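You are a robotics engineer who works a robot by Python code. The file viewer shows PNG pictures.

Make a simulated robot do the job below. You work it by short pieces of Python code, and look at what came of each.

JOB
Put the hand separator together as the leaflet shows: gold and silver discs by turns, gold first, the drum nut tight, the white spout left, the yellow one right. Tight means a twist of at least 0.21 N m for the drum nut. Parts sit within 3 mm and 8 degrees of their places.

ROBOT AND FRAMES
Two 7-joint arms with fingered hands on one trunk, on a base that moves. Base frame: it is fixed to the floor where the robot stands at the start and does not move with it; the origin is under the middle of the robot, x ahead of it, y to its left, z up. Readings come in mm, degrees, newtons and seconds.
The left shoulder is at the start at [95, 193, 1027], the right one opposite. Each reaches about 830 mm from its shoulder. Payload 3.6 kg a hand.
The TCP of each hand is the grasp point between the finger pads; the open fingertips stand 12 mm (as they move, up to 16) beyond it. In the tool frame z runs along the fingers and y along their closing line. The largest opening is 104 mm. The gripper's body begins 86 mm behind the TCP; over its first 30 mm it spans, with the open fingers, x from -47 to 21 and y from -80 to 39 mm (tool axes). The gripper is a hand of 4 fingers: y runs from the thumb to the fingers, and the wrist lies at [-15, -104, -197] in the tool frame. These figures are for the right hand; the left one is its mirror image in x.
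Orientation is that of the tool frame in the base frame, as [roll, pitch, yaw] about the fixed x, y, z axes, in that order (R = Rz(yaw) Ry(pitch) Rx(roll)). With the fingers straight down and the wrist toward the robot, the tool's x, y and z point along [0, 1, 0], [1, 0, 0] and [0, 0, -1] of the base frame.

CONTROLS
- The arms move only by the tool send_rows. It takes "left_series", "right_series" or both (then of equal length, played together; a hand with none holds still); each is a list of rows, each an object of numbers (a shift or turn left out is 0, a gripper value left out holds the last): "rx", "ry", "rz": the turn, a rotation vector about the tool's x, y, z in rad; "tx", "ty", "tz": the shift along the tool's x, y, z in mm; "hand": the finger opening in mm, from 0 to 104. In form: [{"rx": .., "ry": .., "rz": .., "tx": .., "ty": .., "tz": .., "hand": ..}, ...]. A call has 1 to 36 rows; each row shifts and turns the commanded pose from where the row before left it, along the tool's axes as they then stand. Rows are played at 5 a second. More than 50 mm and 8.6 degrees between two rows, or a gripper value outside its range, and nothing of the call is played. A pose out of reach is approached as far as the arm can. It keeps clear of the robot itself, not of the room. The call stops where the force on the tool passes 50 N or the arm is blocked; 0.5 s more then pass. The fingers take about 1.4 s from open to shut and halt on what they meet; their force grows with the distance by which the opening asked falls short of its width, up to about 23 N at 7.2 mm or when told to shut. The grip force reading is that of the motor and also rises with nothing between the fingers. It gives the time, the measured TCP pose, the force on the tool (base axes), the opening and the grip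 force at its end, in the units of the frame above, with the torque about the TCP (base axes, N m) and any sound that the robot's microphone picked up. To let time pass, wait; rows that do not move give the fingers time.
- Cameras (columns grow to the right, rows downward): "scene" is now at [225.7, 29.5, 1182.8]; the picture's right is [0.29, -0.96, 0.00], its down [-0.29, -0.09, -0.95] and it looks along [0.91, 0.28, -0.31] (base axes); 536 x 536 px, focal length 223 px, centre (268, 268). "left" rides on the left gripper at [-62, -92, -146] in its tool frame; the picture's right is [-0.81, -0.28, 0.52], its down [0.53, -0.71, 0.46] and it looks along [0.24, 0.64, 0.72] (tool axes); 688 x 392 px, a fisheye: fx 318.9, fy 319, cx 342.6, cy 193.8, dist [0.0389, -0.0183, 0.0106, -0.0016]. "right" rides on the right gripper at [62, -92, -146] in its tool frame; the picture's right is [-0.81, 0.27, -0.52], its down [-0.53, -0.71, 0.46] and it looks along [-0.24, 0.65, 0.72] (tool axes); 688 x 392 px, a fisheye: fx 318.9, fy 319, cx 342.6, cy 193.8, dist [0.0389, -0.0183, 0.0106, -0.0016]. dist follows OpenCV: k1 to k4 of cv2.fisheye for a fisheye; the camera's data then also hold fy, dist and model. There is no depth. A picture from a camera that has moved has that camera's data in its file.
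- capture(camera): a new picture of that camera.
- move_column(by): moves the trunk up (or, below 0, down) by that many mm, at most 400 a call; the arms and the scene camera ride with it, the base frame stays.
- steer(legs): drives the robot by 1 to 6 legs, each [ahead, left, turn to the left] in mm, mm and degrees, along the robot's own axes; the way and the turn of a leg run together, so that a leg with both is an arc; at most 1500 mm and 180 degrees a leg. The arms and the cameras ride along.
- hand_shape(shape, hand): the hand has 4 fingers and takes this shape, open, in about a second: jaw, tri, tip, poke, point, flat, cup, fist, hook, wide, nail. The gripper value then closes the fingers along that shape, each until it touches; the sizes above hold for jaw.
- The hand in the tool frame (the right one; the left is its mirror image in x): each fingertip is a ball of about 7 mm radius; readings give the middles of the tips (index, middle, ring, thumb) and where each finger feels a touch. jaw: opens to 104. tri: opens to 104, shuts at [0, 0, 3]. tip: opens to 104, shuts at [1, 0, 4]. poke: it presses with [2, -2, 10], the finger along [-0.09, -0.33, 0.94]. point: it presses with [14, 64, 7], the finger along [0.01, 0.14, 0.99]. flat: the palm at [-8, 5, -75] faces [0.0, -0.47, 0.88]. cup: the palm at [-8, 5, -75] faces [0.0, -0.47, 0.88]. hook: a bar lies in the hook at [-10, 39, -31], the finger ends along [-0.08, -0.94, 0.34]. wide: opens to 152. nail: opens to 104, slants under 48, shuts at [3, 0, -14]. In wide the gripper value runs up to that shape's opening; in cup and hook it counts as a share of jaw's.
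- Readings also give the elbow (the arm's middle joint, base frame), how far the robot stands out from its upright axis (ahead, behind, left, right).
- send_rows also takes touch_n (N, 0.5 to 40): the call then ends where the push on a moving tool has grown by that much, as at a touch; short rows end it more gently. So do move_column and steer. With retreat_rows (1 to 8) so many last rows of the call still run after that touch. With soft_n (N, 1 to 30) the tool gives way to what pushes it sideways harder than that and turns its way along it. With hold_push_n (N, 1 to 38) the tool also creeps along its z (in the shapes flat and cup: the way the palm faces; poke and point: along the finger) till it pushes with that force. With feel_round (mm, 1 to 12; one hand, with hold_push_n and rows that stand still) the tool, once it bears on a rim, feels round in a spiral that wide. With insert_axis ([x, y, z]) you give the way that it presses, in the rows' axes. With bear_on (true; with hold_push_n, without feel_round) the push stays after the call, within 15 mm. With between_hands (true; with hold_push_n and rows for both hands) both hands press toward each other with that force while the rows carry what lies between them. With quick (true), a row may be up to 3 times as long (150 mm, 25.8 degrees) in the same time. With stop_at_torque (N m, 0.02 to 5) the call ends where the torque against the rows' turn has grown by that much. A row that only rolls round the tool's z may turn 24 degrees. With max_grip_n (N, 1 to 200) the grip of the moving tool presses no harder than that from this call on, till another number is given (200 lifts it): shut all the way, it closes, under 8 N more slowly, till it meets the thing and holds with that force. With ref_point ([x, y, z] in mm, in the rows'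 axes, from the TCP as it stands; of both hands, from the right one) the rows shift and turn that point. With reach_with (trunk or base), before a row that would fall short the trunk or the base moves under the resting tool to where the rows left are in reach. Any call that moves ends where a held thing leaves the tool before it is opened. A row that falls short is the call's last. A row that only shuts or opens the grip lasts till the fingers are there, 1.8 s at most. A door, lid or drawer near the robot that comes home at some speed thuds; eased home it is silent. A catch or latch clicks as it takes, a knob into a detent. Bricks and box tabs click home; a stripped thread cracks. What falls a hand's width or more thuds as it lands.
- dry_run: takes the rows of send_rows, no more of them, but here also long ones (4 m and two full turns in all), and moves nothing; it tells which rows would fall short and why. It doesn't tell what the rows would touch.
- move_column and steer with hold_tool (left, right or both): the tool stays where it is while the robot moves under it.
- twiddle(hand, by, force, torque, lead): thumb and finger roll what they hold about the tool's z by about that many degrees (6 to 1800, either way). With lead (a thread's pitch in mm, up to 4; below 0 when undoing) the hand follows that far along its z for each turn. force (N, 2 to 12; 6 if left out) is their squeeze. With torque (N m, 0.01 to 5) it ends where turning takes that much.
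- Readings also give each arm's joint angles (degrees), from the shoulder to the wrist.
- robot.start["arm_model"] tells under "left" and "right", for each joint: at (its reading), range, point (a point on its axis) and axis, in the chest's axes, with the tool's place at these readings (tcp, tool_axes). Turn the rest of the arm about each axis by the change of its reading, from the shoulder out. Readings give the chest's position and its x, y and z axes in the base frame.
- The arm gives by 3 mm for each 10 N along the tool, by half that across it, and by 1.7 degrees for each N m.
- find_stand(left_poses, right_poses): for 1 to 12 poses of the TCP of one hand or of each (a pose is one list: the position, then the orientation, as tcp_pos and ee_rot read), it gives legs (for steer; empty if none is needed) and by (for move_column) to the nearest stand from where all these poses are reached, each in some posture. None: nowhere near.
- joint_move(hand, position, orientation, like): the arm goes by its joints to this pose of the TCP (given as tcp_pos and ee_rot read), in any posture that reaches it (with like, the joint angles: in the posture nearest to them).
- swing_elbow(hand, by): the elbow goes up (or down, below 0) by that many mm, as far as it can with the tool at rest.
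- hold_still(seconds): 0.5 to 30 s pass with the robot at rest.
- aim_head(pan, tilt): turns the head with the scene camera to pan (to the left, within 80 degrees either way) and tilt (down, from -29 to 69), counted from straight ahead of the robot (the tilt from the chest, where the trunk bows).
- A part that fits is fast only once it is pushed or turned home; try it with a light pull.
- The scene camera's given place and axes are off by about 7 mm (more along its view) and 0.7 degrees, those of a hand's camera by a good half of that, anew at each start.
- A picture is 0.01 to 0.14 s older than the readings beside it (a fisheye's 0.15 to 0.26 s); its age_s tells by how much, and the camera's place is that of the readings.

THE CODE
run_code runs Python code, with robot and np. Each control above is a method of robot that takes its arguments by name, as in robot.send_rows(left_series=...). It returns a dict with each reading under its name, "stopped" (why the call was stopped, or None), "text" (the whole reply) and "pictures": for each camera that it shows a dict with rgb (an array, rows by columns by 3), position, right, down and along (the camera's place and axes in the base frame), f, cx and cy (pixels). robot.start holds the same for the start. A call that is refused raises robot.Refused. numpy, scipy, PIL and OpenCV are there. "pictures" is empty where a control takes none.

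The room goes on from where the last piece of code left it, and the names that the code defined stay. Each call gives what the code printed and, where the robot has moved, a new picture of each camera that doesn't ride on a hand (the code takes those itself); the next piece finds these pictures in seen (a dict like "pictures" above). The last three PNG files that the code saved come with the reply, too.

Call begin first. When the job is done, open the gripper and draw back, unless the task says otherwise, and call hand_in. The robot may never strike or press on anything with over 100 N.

Request:
begin()

```text
The code runs in /workdir/runs/start0.
clock: 0.0
left_tcp_pos: [373.9, 444.7, 1167.2]
left_ee_rot: [-180.0, 0.1, 90.0]
left_contact_force: [-0.3, 0.3, -0.4]
left_ft_torque: [-0.02, 0.03, 0.01]
left_finger_gap: 103.7
left_gripper_force: 0.1
left_shape: jaw
left_fingertips: [[-5.3, 57.7, 2.6], [11.1, 58.8, 4.1], [27.3, 60.1, 0.0], [0.5, -58.8, 2.5]]
left_joint angles: [64.1, 118.6, 11.6, 90.3, 118.2, -90.6, 5.7]
left_elbow: [49.2, 462.9, 1176.5]
right_tcp_pos: [422.3, 18.3, 1158.5]
right_ee_rot: [-179.7, -0.6, 89.4]
right_contact_force: [-0.1, 1.5, 0.2]
right_ft_torque: [0.0, -0.02, -0.02]
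right_finger_gap: 103.6
right_gripper_force: 0.1
right_shape: jaw
right_fingertips: [[6.2, 58.3, 2.8], [-11.6, 59.4, 3.4], [-27.9, 59.0, 0.5], [-0.2, -59.0, 2.0]]
right_joint angles: [162.0, 15.5, -64.3, 96.8, -88.1, 115.2, -97.7]
right_elbow: [336.6, -251.4, 1218.8]
trunk travel left (down, up): [-254.0, 282.0]
robot x, y, heading: [-0.8, -0.2, -0.0]
stands out: [498.0, 291.0, 539.0, 318.0]
chest position: [79.3, -0.8, 1038.8]
chest axes: [[0.8035, 0.0, -0.5953], [0.0, 1.0, 0.0], [0.5953, 0.0, 0.8035]]
head pan, tilt: [17.0, 18.0]
at 0 s; pictures: scene
```

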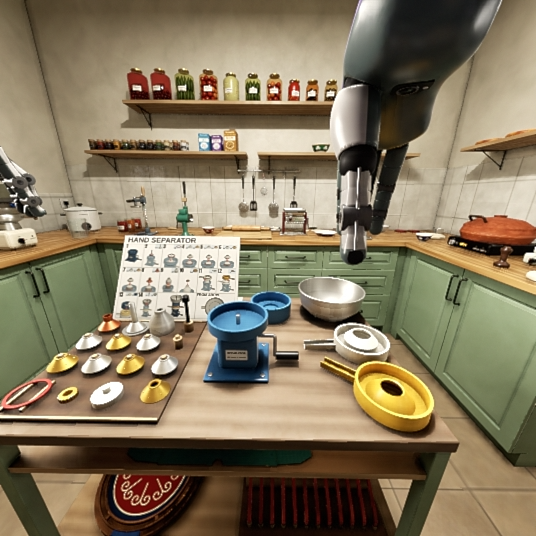

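```python
import numpy as np, cv2, json, os
from PIL import Image
print(robot.start.keys())
print(robot.start['arm_model'])
print(robot.start['pictures'].keys())
p=robot.start['pictures']['scene']
print({k:v for k,v in p.items() if k!='rgb'})
def save(p,name,scale=1,crop=None):
    im=p['rgb'] if isinstance(p,dict) else p
    if crop: im=im[crop[1]:crop[3],crop[0]:crop[2]]
    im=cv2.resize(im,None,fx=scale,fy=scale,interpolation=cv2.INTER_CUBIC)
    Image.fromarray(im).save(name)
save(p,'s0.png',3,(0,220,470,460))
l=robot.capture(camera='left'); r=robot.capture(camera='right')
print(l['text']); print({k:v for k,v in l['pictures']['left'].items() if k!='rgb'})
save(l['pictures']['left'],'l.png',2); save(r['pictures']['right'],'r.png',2)
```

```text
dict_keys(['stopped', 'text', 'clock', 'left_tcp_pos', 'left_ee_rot', 'left_contact_force', 'left_ft_torque', 'left_finger_gap', 'left_gripper_force', 'left_shape', 'left_fingertips', 'left_joint angles', 'left_elbow', 'right_tcp_pos', 'right_ee_rot', 'right_contact_force', 'right_ft_torque', 'right_finger_gap', 'right_gripper_force', 'right_shape', 'right_fingertips', 'right_joint angles', 'right_elbow', 'trunk travel left (down, up)', 'robot x, y, heading', 'stands out', 'chest position', 'chest axes', 'head pan, tilt', 'pictures', 'arm_model'])
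{'left': {'at': [64.09, 118.59, 11.56, 90.28, 118.15, -90.6, 5.74], 'range': [[-66.0, 170.0], [-23.0, 147.0], [-147.0, 147.0], [2.0, 144.0], [-164.0, 164.0], [-115.0, 115.0], [-172.0, 172.0]], 'point': [[20.0, 124.6, 0.0], [20.0, 192.6, 0.0], [-20.3, 274.8, 19.6], [-106.4, 463.8, 93.2], [-93.9, 480.1, 187.6], [-40.7, 460.5, 375.1], [12.1, 460.5, 359.5]], 'axis': [[0.0, -1.0, 0.0], [0.4369, 0.0, 0.8995], [0.4305, -0.8781, -0.2091], [0.8614, 0.4688, -0.1955], [-0.2719, 0.1003, -0.9571], [-0.0281, -0.995, -0.0963], [-0.959, -0.0004, 0.2833]], 'slides': [False, False, False, False, False, False, False], 'tcp': [160.7, 445.6, 278.8], 'tool_axes': [[-0.0003, 1.0, 0.0004], [0.8034, 0.0, 0.5954], [0.5954, 0.0005, -0.8034]]}, 'right': {'at': [162.01, 15.54, -64.32, 96.83, -88.09, 115.16, -97.71], 'range': [[-66.0, 170.0], [-23.0, 147.0], [-147.0, 147.0], [2.0, 144.0], [-164.0, 164.0], [-115.0, 115.0], [-172.0, 172.0]], 'point': [[20.0, -124.6, 0.0], [20.0, -192.6, 0.0], [47.9, -217.7, 85.8], [103.0, -250.9, 296.5], [76.3, -173.2, 347.5], [3.7, 1.9, 396.9], [56.4, 2.0, 381.0]], 'axis': [[0.0, -1.0, 0.0], [0.9511, 0.0, -0.3089], [0.2976, -0.2679, 0.9163], [-0.893, -0.4175, 0.168], [-0.3706, 0.894, 0.2519], [-0.285, 0.1487, -0.9469], [0.9577, 0.0025, -0.2879]], 'slides': [False, False, False, False, False, False, False], 'tcp': [204.6, 17.9, 299.8], 'tool_axes': [[0.0018, 0.9999, 0.0148], [0.8062, -0.0102, 0.5915], [0.5916, 0.0109, -0.8062]]}}
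dict_keys(['scene', 'right', 'left'])
{'position': array([ 225.7,   29.5, 1182.8]), 'right': array([ 0.2921, -0.9564,  0.    ]), 'down': array([-0.295 , -0.0901, -0.9513]), 'along': array([ 0.9098,  0.2778, -0.3084]), 'f': 222.7, 'cx': 268.0, 'cy': 268.0, 'age_s': 0.043}
taken
{'position': array([ 283.1,  383.2, 1313.5]), 'right': array([-0.2762, -0.8097, -0.5177]), 'down': array([-0.7131,  0.5338, -0.4544]), 'along': array([ 0.6443,  0.2437, -0.7249]), 'f': 318.9, 'cx': 342.6, 'cy': 193.8, 'fy': 319.0, 'dist': array([ 0.0389, -0.0183,  0.0106, -0.0016]), 'model': 'fisheye', 'age_s': 0.215}
at 0 s; pictures: s0.png, l.png, r.png
```

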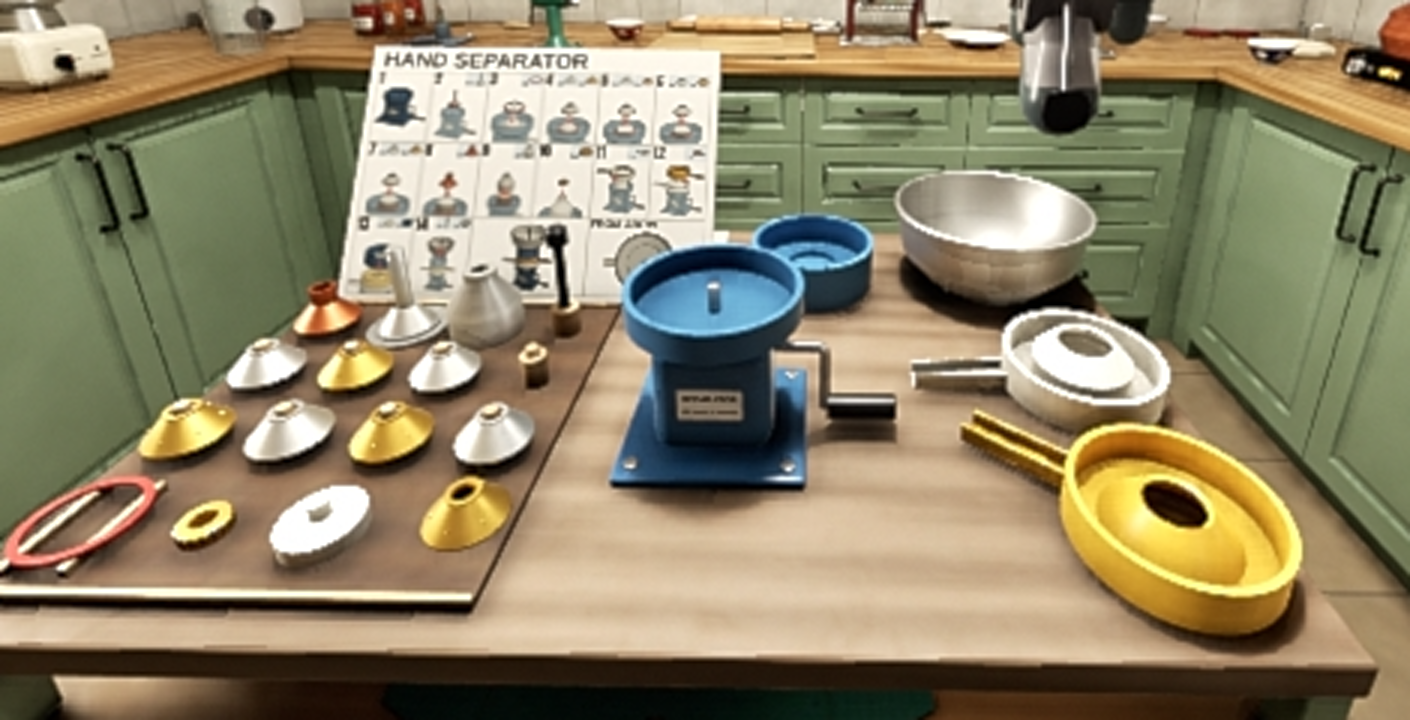

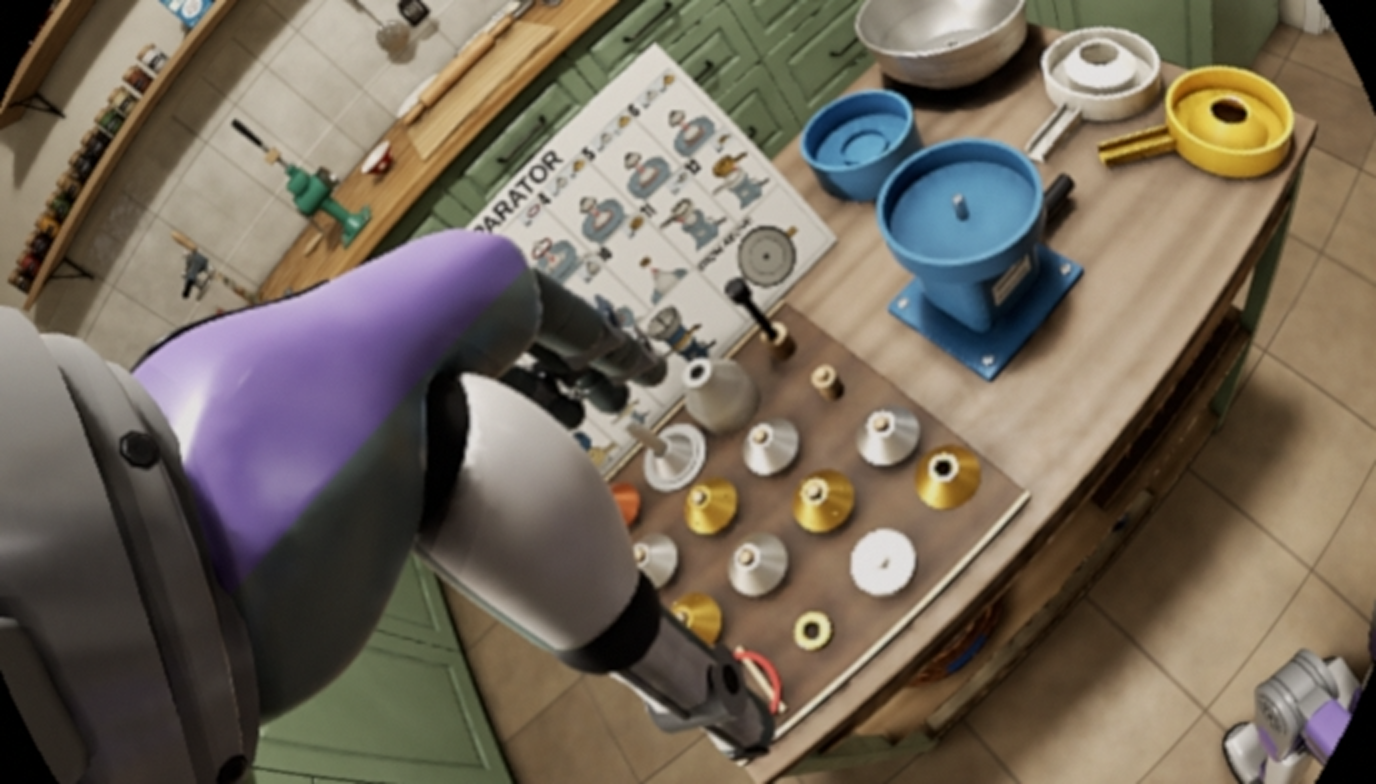

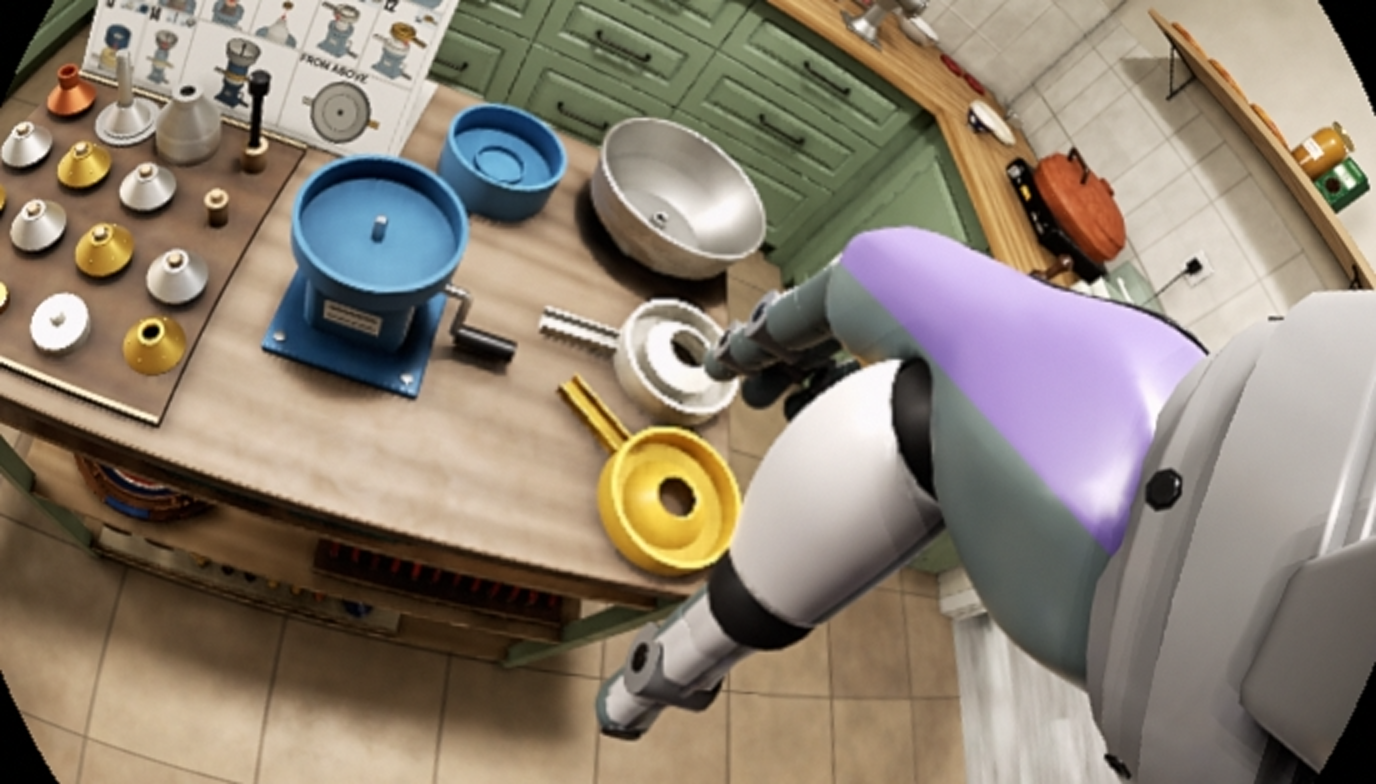

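```python
import time
from scipy.spatial.transform import Rotation as Rot
np.set_printoptions(precision=2,suppress=True,linewidth=150)
def ray(p,u,v):
    if p.get('model')=='fisheye':
        x=(u-p['cx'])/p['f']; y=(v-p['cy'])/p['fy']; td=np.hypot(x,y); k=p['dist']; t=td
        for i in range(20):
            t=t-(t*(1+k[0]*t**2+k[1]*t**4+k[2]*t**6+k[3]*t**8)-td)/(1+3*k[0]*t**2+5*k[1]*t**4+7*k[2]*t**6+9*k[3]*t**8)
        s=np.sin(t)/max(td,1e-9); d=np.array([x*s,y*s,np.cos(t)])
    else:
        d=np.array([(u-p['cx'])/p['f'],(v-p['cy'])/p['f'],1.])
    w=d[0]*np.array(p['right'])+d[1]*np.array(p['down'])+d[2]*np.array(p['along'])
    return np.array(p['position'],float),w/np.linalg.norm(w)
def proj(p,X):
    X=np.atleast_2d(np.array(X,float))-p['position']
    x=X@p['right'];y=X@p['down'];z=X@p['along']
    if p.get('model')=='fisheye':
        r=np.hypot(x,y);t=np.arctan2(r,z);k=p['dist']
        td=t*(1+k[0]*t**2+k[1]*t**4+k[2]*t**6+k[3]*t**8)
        o=np.stack([p['cx']+p['f']*td*x/np.maximum(r,1e-9),p['cy']+p['fy']*td*y/np.maximum(r,1e-9)],1)
    else: o=np.stack([p['cx']+p['f']*x/z,p['cy']+p['f']*y/z],1)
    return o
def onz(p,u,v,z):
    o,d=ray(p,u,v); return o+d*(z-o[2])/d[2]
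def tri(obs):
    A=np.zeros((3,3));b=np.zeros(3);rs=[]
    for p,u,v in obs:
        o,d=ray(p,u,v);M=np.eye(3)-np.outer(d,d);A+=M;b+=M@o;rs.append((o,M))
    X=np.linalg.solve(A,b)
    return X,[round(float(np.linalg.norm(M@(X-o))),1) for o,M in rs]
S0=robot.start['pictures']['scene'];L0=l['pictures']['left'];R0=r['pictures']['right']
def s3(u,v): return (S0,(u+.5)/3-.5,(v+.5)/3-.5+220)
def h2(p,u,v): return (p,(u+.5)/2-.5,(v+.5)/2-.5)
pts={'spindle':[s3(714,286),h2(L0,958,199),h2(R0,381,218)],
'plateFL':[s3(612,482),h2(L0,991,374),h2(R0,263,346)],
'plateFR':[s3(805,485),h2(L0,1083,270),h2(R0,417,394)],
'trayFR':[s3(472,604),h2(L0,1030,497),h2(R0,159,424)],
'gold0':[s3(465,488),h2(L0,943,466),h2(R0,151,330)],
'floatknob':[s3(319,508),h2(L0,886,562),h2(R0,57,318)],
'leafTR':[s3(720,52),h2(L0,655,43)],
'pin':[s3(557,228),h2(L0,735,286),h2(R0,260,75)],
'tableFR':[s3(1377,668),h2(L0,1317,122)],
'hood':[s3(482,269),h2(L0,697,373),h2(R0,187,91)],
'yellowhole':[s3(1175,502),h2(L0,1228,112),h2(R0,677,496)],
'whitehole':[s3(1083,342),h2(L0,1098,53),h2(R0,688,349)],
}
for k,v in pts.items(): print(k,*tri(v))
```

```text
spindle [649.78 233.72 914.5 ] [0.9, 2.4, 1.7]
plateFL [562.98 283.24 788.17] [1.2, 1.5, 1.0]
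plateFR [604.31 144.31 785.79] [1.8, 4.4, 3.4]
trayFR [452.45 315.04 783.97] [5.2, 6.6, 2.3]
gold0 [506.54 365.22 808.8 ] [4.3, 4.8, 1.2]
floatknob [461.29 444.6  810.06] [5.9, 7.6, 2.4]
leafTR [ 969.81  364.32 1040.79] [1.4, 1.4]
pin [727.64 438.93 900.45] [2.1, 2.9, 0.9]
tableFR [ 568.75 -196.33  794.53] [0.4, 0.4]
hood [705.98 520.47 852.11] [4.0, 3.5, 0.7]
yellowhole [ 635.1  -107.77  816.29] [2.7, 2.9, 4.0]
whitehole [791.11 -61.17 831.83] [3.2, 0.3, 3.0]
at 0 s; pictures: none, as the robot has not moved
```

```python
print(onz(S0,*s3(340,300)[1:],785), onz(L0,*h2(L0,836,240)[1:],785), onz(R0,*h2(R0,398,158)[1:],785))
print(onz(S0,*s3(376,46)[1:],1041))
print(onz(S0,*s3(0,655)[1:],782),onz(S0,*s3(1377,668)[1:],782),onz(S0,*s3(700,657)[1:],782))
ST=dict(robot.start)
def upd(r):
    for k,v in r.items():
        if k!='pictures': ST[k]=v
    return r
def pose(h):
    return np.array(ST[h+'_tcp_pos'],float),Rot.from_euler('xyz',ST[h+'_ee_rot'],degrees=True).as_matrix()
def eul(R): return list(Rot.from_matrix(R).as_euler('xyz',degrees=True))
def mkrows(p0,R0_,p1,R1,step=30,ang=6,n=None,hand=None):
    rv=Rot.from_matrix(R0_.T@R1).as_rotvec()
    if n is None: n=max(1,int(np.ceil(max(np.linalg.norm(p1-p0)/step,np.degrees(np.linalg.norm(rv))/ang))))
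    rows=[];R=R0_.copy();d=(p1-p0)/n
    for i in range(n):
        t=R.T@d
        row=dict(tx=float(t[0]),ty=float(t[1]),tz=float(t[2]),rx=float(rv[0]/n),ry=float(rv[1]/n),rz=float(rv[2]/n))
        if hand is not None: row['hand']=float(hand)
        rows.append(row);R=R@Rot.from_rotvec(rv/n).as_matrix()
    return rows
def brief(h,r=None):
    r=r or ST
    print(h[0].upper(),'t=%.0f'%r['clock'],'p',r[h+'_tcp_pos'],'rot',r[h+'_ee_rot'],'F',r[h+'_contact_force'],'T',r[h+'_ft_torque'],'gap',r[h+'_finger_gap'],'gf',r[h+'_gripper_force'],'stop:',r['stopped'])
def send(h,rows,**kw):
    r=None
    for i in range(0,len(rows),36):
        r=upd(robot.send_rows(**{h+'_series':rows[i:i+36]},**kw))
        if r['stopped']: break
    return r
def dry(h,p1,R1):
    p0,R0_=pose(h)
    return robot.dry_run(**{h+'_series':mkrows(p0,R0_,np.array(p1,float),R1)[:36]})['text']
def Rdown(yaw=0):
    # fingers down, tool y pointing along heading yaw
    return Rot.from_euler('z',yaw,degrees=True).as_matrix()@np.array([[0,1,0],[1,0,0],[0,0,-1.]]).T
def cap(c):
    r=robot.capture(camera=c); return r['pictures'][c]
print(dry('left',[520,560,1100],Rdown(0)))
print(robot.find_stand(left_poses=[[650,234,1100]+eul(Rdown(-20)),[650,650,830]+eul(Rdown(16))])['text'])
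```

```text
[705.42 723.11 785.  ] [815.98 325.07 785.  ] [845.21 324.21 785.  ]
[ 874.38  796.17 1041.  ]
[354.57 556.91 782.  ] [ 579.25 -203.26  782.  ] [472.11 168.22 782.  ]
every row is in reach
left fingertips at the last pose, as now bent (base frame): [[578.0, 555.0, 1097.0], [579.0, 572.0, 1096.0], [580.0, 589.0, 1100.0], [461.0, 561.0, 1098.0]]
legs: [[150.0, 75.0, 0.0]]
by: 0.0
at 0 s; pictures: scene
```

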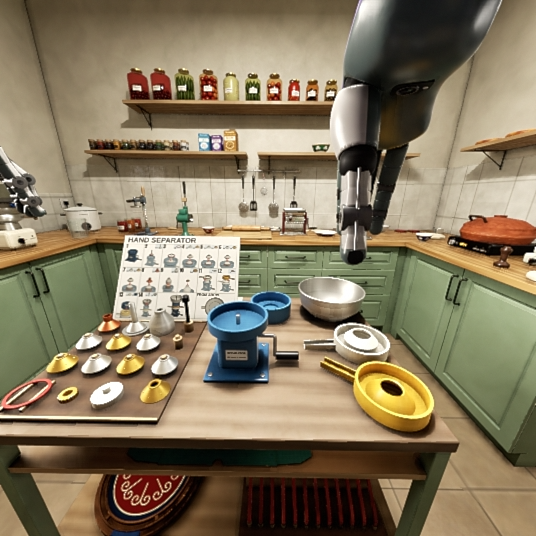

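```python
r=upd(robot.steer(legs=[[0,0,16.5],[130,100,0]]))
print(r['text'])
r=upd(robot.aim_head(pan=0,tilt=40))
print(r['text'][-400:])
```

```text
clock: 2.8
left_tcp_pos: [337.9, 663.9, 1167.3]
left_ee_rot: [-180.0, 0.0, 105.8]
left_contact_force: [0.5, 0.0, -0.2]
left_ft_torque: [-0.03, 0.0, 0.0]
left_finger_gap: 103.7
left_gripper_force: 0.0
left_shape: jaw
left_fingertips: [[-5.3, 57.7, 2.6], [11.1, 58.8, 4.1], [27.3, 60.1, 0.0], [0.5, -58.8, 2.5]]
left_joint angles: [64.1, 118.6, 11.6, 90.3, 118.1, -90.6, 5.7]
left_elbow: [17.7, 592.6, 1176.9]
right_tcp_pos: [497.9, 265.3, 1158.0]
right_ee_rot: [-179.7, -0.6, 105.2]
right_contact_force: [-0.3, 0.4, 0.2]
right_ft_torque: [0.01, -0.01, 0.0]
right_finger_gap: 103.6
right_gripper_force: 0.0
right_shape: jaw
right_fingertips: [[6.2, 58.3, 2.8], [-11.6, 59.4, 3.4], [-27.9, 59.0, 0.5], [-0.2, -59.0, 2.0]]
right_joint angles: [162.0, 15.5, -64.3, 96.8, -88.1, 115.2, -97.7]
right_elbow: [490.4, -17.0, 1215.8]
trunk travel left (down, up): [-254.0, 282.0]
robot x, y, heading: [96.8, 131.0, 15.8]
stands out: [499.0, 291.0, 539.0, 318.0]
chest position: [173.7, 154.6, 1038.8]
chest axes: [[0.7731, 0.2181, -0.5956], [-0.2717, 0.9624, -0.0003], [0.5731, 0.162, 0.8033]]
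head pan, tilt: [17.0, 18.0]
joint angles: [162.0, 15.5, -64.3, 96.8, -88.1, 115.2, -97.7]
right_elbow: [493.9, -15.7, 1215.8]
trunk travel left (down, up): [-254.0, 282.0]
robot x, y, heading: [97.1, 131.4, 15.8]
stands out: [498.0, 291.0, 539.0, 318.0]
chest position: [173.8, 154.6, 1038.8]
chest axes: [[0.7733, 0.2183, -0.5953], [-0.2717, 0.9624, 0.0], [0.5729, 0.1617, 0.8035]]
head pan, tilt: [17.0, 18.0]
cut short: leg 1
at 4 s; pictures: scene
```

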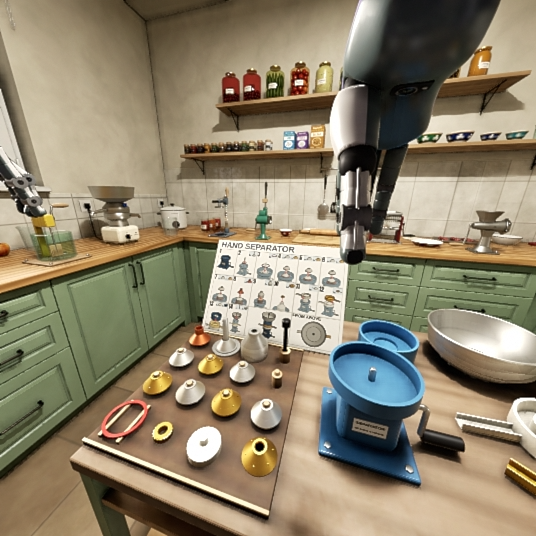

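```python
print(r['text']); print(r['stopped'])
```

```text
clock: 3.8
left_tcp_pos: [337.9, 663.9, 1167.6]
left_ee_rot: [-180.0, 0.0, 105.8]
left_contact_force: [0.1, 0.6, 0.3]
left_ft_torque: [0.01, -0.01, 0.01]
left_finger_gap: 103.7
left_gripper_force: 0.0
left_shape: jaw
left_fingertips: [[-5.3, 57.7, 2.6], [11.1, 58.8, 4.1], [27.3, 60.1, 0.0], [0.5, -58.8, 2.5]]
left_joint angles: [64.1, 118.6, 11.6, 90.3, 118.2, -90.6, 5.7]
left_elbow: [21.7, 591.1, 1179.4]
right_tcp_pos: [497.9, 265.2, 1158.1]
right_ee_rot: [-179.7, -0.6, 105.2]
right_contact_force: [-0.3, 0.8, 0.2]
right_ft_torque: [-0.02, 0.02, 0.02]
right_finger_gap: 103.6
right_gripper_force: 0.0
right_shape: jaw
right_fingertips: [[6.2, 58.3, 2.8], [-11.6, 59.4, 3.4], [-27.9, 59.0, 0.5], [-0.2, -59.0, 2.0]]
right_joint angles: [162.0, 15.5, -64.3, 96.8, -88.1, 115.2, -97.7]
right_elbow: [493.9, -15.7, 1215.8]
trunk travel left (down, up): [-254.0, 282.0]
robot x, y, heading: [97.1, 131.4, 15.8]
stands out: [498.0, 291.0, 539.0, 318.0]
chest position: [173.8, 154.6, 1038.8]
chest axes: [[0.7733, 0.2183, -0.5953], [-0.2717, 0.9624, 0.0], [0.5729, 0.1617, 0.8035]]
head pan, tilt: [17.0, 18.0]
cut short: leg 1
None
at 4 s; pictures: none, as the robot has not moved
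```

```python
TH=16.5
W=Rot.from_euler('z',TH,degrees=True).as_matrix()   # table frame -> base frame
def conv(p):
    q=dict(p)
    for k in('position','right','down','along'): q[k]=W.T@np.array(p[k],float)
    return q
def pose(h):
    return W.T@np.array(ST[h+'_tcp_pos'],float),W.T@Rot.from_euler('xyz',ST[h+'_ee_rot'],degrees=True).as_matrix()
def force(h): return W.T@np.array(ST[h+'_contact_force'],float)
def brief(h):
    p,R=pose(h)
    print(h[0].upper(),'t=%.0f'%ST['clock'],'p',p.round(1),'z',R[:,2].round(3),'yaw %.1f'%np.degrees(np.arctan2(R[1,1],R[0,1])),'F',force(h).round(1),'T',(W.T@np.array(ST[h+'_ft_torque'])).round(2),'gap',ST[h+'_finger_gap'],'gf',ST[h+'_gripper_force'],'stop:',ST['stopped'])
    extra=[x for x in ST['text'].split('\n') if not any(x.startswith(k) for k in('clock','left_','right_','trunk travel','robot x','stands out','chest','head pan'))]
    extra+=[x for x in ST['text'].split('\n') if x.startswith(h+'_') and not any(x.startswith(h+'_'+k) for k in('tcp_pos','ee_rot','contact_force','ft_torque','finger_gap','gripper_force','shape','fingertips','joint','elbow'))]
    if extra: print('   ',extra)
def cap(c):
    r=robot.capture(camera=c); return conv(r['pictures'][c])
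def go(h,p1,R1=None,step=30,ang=6,hand=None,quiet=False,**kw):
    p0,R0_=pose(h)
    if R1 is None: R1=R0_
    r=send(h,mkrows(p0,R0_,np.array(p1,float),R1,step,ang,hand=hand),**kw)
    if not quiet: brief(h)
    return r
def bpose(p,R): return [float(x) for x in list(W@np.array(p,float))+eul(W@R)]
S0,L0,R0=conv(S0),conv(L0),conv(R0)
brief('left');brief('right')
print(dry('right',[520,-200,1120],Rdown(20)))
```

```text
L t=4 p [ 512.5  540.6 1167.6] z [-0.  0. -1.] yaw -0.7 F [0.3 0.5 0.3] T [ 0.01 -0.01  0.01] gap 103.7 gf 0.0 stop: None
    ['cut short: leg 1']
R t=4 p [ 552.7  112.9 1158.1] z [-0.01  0.01 -1.  ] yaw -1.3 F [-0.1  0.9  0.2] T [-0.01  0.02  0.02] gap 103.6 gf 0.0 stop: None
    ['cut short: leg 1']
every row is in reach
right fingertips at the last pose, as now bent (base frame): [[599.0, -5.0, 1117.0], [610.0, -18.0, 1116.0], [620.0, -32.0, 1120.0], [508.0, -79.0, 1118.0]]
at 4 s; pictures: scene
```

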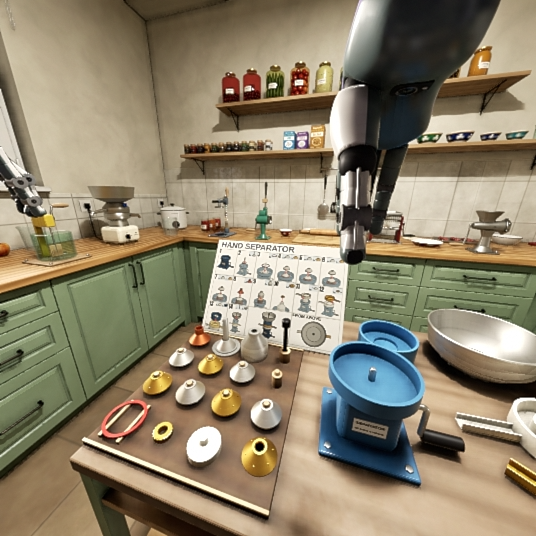

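```python
go('right',[560,-200,1120],Rdown(20))
print(ST['right_joint angles'],ST['right_elbow'])
r=upd(robot.aim_head(pan=0,tilt=40)); brief('left'); print(r['head pan, tilt'])
```

```text
R t=6 p [ 560.7 -200.2 1119.1] z [-0.  0. -1.] yaw 19.9 F [-0.5  0.5  0.8] T [-0.   -0.01  0.  ] gap 103.6 gf 0.1 stop: None
    ["right joints allow a turn about the tool's z of: [40.0, -10.0]"]
[146.7, 68.3, -52.7, 105.0, -79.0, 106.5, -158.1] [435.9, -262.7, 1088.3]
L t=8 p [ 512.5  540.6 1167.6] z [-0.  0. -1.] yaw -0.7 F [-0.6 -0.2  0. ] T [ 0.01  0.02 -0.01] gap 103.7 gf 0.0 stop: None
[-0.1, 40.0]
at 8 s; pictures: scene
```

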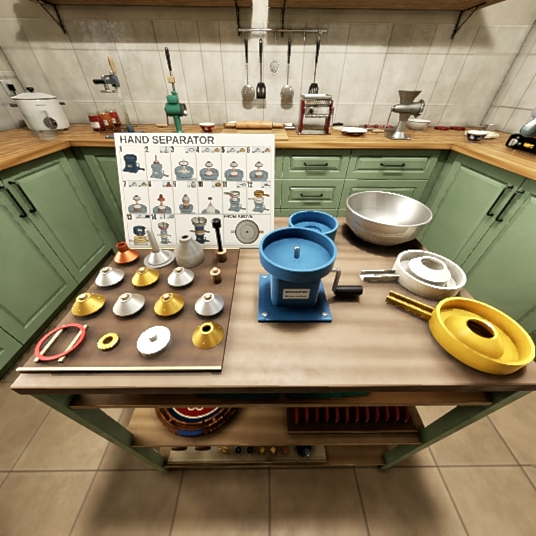

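```python
S1=conv(seen['scene'])
def dry(h,p1,R1):
    p0,R0_=pose(h)
    return robot.dry_run(**{h+'_series':mkrows(p0,R0_,np.array(p1,float),R1)[:36]})['text'].split('\n')[0:3]
Rl=Rot.from_euler('y',-15,degrees=True).as_matrix()@Rdown(0)
print(Rl[:,2])
print(dry('left',[830,430,1020],Rl))
go('left',[830,430,1020],Rl)
print(ST['left_joint angles'],ST['left_elbow'])
L1=cap('left'); save(L1,'l.png',2)
def rect(p,o,ex,ey,w,h,s):
    uu,vv=np.meshgrid(np.arange(int(w*s))/s,np.arange(int(h*s))/s)
    X=np.array(o,float)+uu.reshape(-1,1)*np.array(ex)+vv.reshape(-1,1)*np.array(ey)
    q=proj(p,X).astype(np.float32)
    return cv2.remap(p['rgb'],q[:,0].reshape(uu.shape),q[:,1].reshape(uu.shape),cv2.INTER_CUBIC)
ey=np.array([885-1035,0,785-1041.]);ey/=np.linalg.norm(ey)
def leaf(p,name,s=3.2): Image.fromarray(rect(p,np.array([1035,530,1041])-ey*20,[0,-1,0],ey,480,340,s)).save(name)
leaf(L1,'leaf.png')
```

```text
[ 0.26  0.   -0.97]
['every row is in reach', 'left fingertips at the last pose, as now bent (base frame): [[728.0, 658.0, 1031.0], [724.0, 674.0, 1030.0], [719.0, 691.0, 1035.0], [617.0, 631.0, 1002.0]]']
L t=11 p [ 828.1  428.9 1018.8] z [ 0.26  0.   -0.97] yaw -0.3 F [-0.2 -0.6 -0.6] T [-0.03  0.01 -0.02] gap 103.7 gf 0.2 stop: None
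    ["left joints allow a turn about the tool's z of: [60.0, -80.0]"]
[0.1, 136.7, 29.6, 79.5, 108.5, -33.0, 25.7] [235.6, 585.5, 1201.6]
at 11 s; pictures: scene, l.png, leaf.png
```

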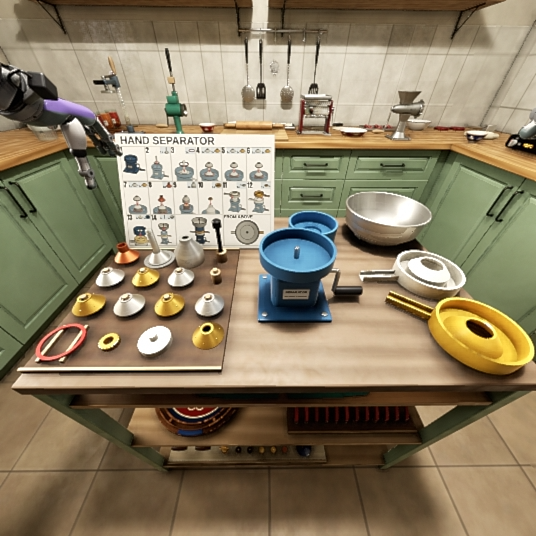

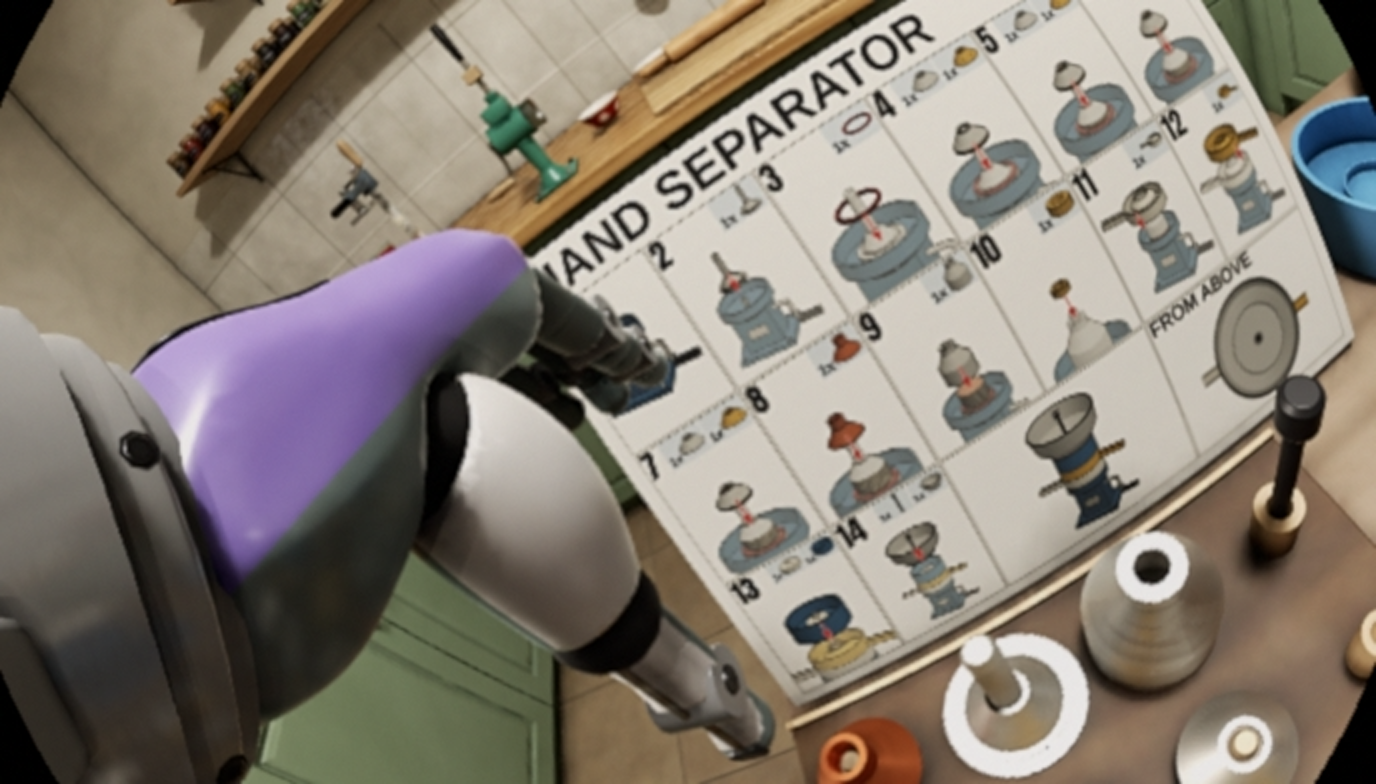

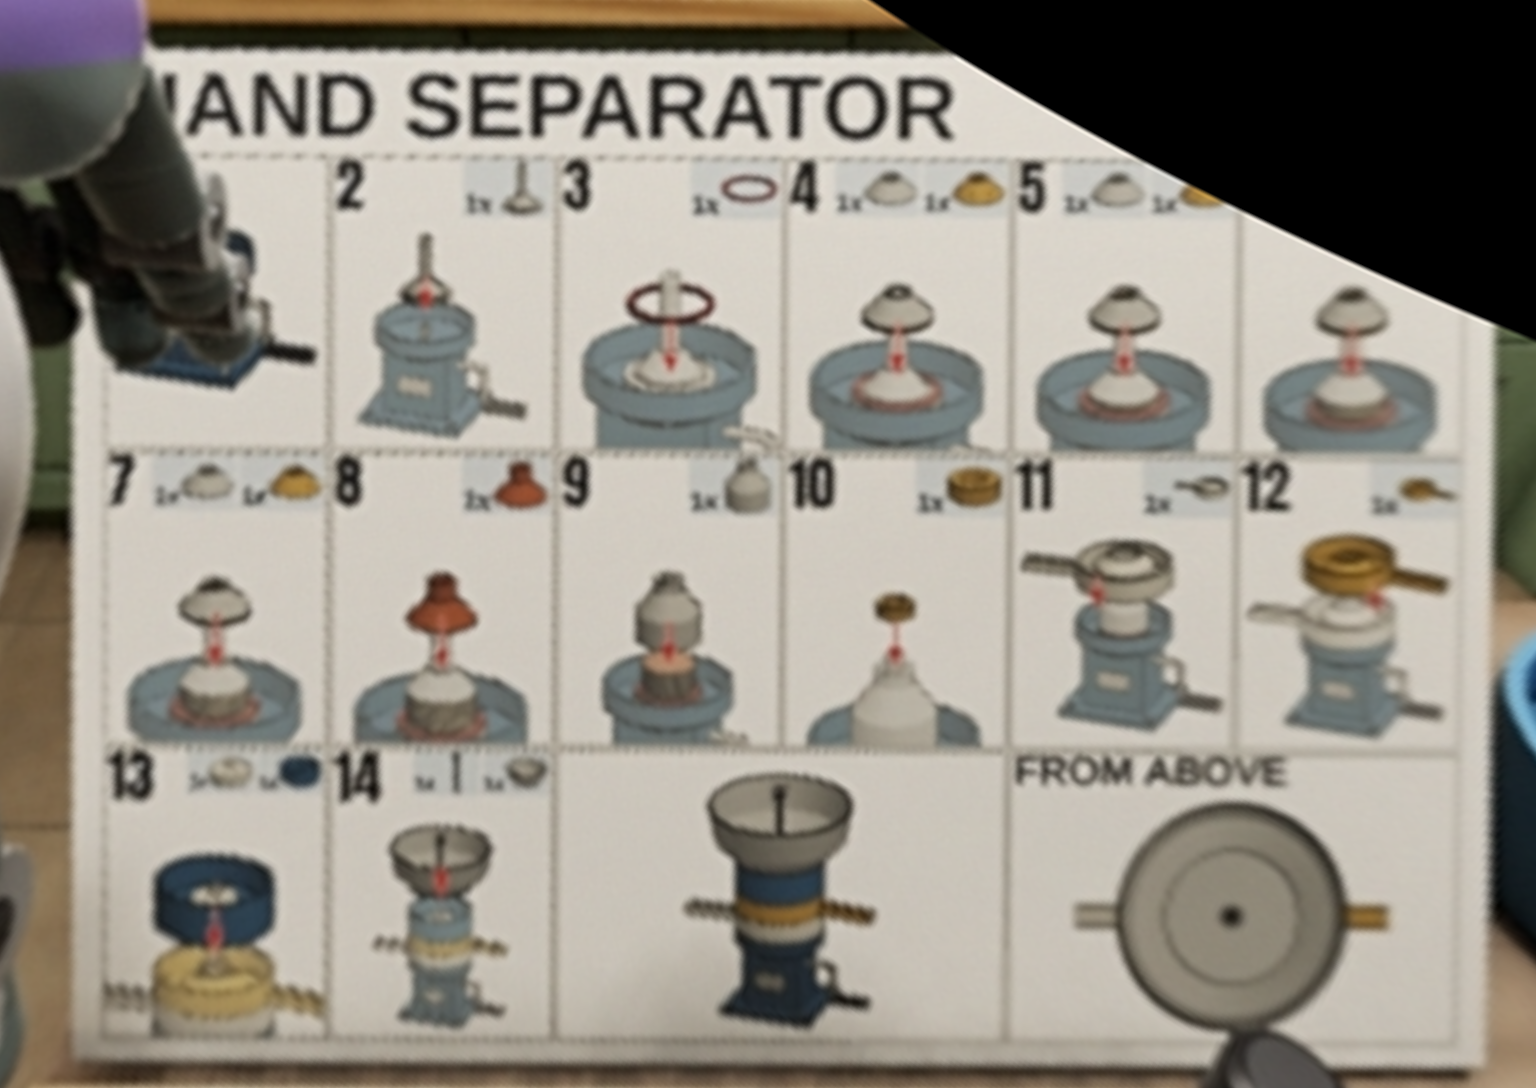

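```python
import pickle
VL=[];VR=[]
def shot(h,keep=True):
    robot.hold_still(seconds=0.5) if False else None
    time.sleep(0.4)
    r=robot.capture(camera=h); p=conv(r['pictures'][h])
    if h+'_tcp_pos' in r: upd(r)
    p['tcp'],p['R']=pose(h); p['hand']=h; p['tips']=np.array(ST[h+'_fingertips'])
    if keep: (VL if h=='left' else VR).append(p)
    return p
p=shot('left'); print(p['R'].T@(p['position']-p['tcp']), p['R'].T@p['right'],p['R'].T@p['along'])
go('left',[740,430,960],Rdown(0)); p=shot('left'); save(p,'a.png',2)
print(p['R'].T@(p['position']-p['tcp']), p['R'].T@p['right'],p['R'].T@p['along'])
go('left',[620,430,930],Rdown(0)); p=shot('left'); save(p,'b.png',2)
print(p['R'].T@(p['position']-p['tcp']), p['R'].T@p['right'],p['R'].T@p['along'])
go('left',[600,330,930],Rdown(-30)); p=shot('left'); save(p,'c.png',2)
print(ST['left_joint angles'],ST['left_elbow'])
```

```text
[ -62.02  -90.89 -145.04] [-0.81 -0.27  0.52] [0.24 0.65 0.72]
L t=12 p [740.6 432.4 960.2] z [ 0.01 -0.   -1.  ] yaw 0.2 F [-0.8  0.1 -0.6] T [-0.   -0.01  0.04] gap 103.7 gf 0.1 stop: None
    ["left joints allow a turn about the tool's z of: [90.0, -100.0]"]
[ -61.67  -90.21 -145.92] [-0.81 -0.27  0.52] [0.25 0.64 0.72]
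L t=14 p [621.4 430.6 930.1] z [ 0.   -0.01 -1.  ] yaw 0.2 F [ 0.4  0.3 -0.7] T [ 0.01 -0.01  0.  ] gap 103.7 gf 0.1 stop: None
    ["left joints allow a turn about the tool's z of: [190.0, -150.0]"]
[ -62.22  -90.8  -146.79] [-0.81 -0.28  0.52] [0.25 0.64 0.73]
L t=15 p [597.7 328.5 929.7] z [-0.01  0.01 -1.  ] yaw -30.4 F [ 0.2 -0.4 -0.7] T [-0.02 -0.01 -0.01] gap 103.7 gf 0.1 stop: None
    ["left joints allow a turn about the tool's z of: [190.0, -150.0]"]
[26.2, 117.6, 18.1, 126.7, 105.5, -43.5, 16.5] [114.3, 621.1, 1173.7]
at 15 s; pictures: scene, a.png, b.png, c.png
```

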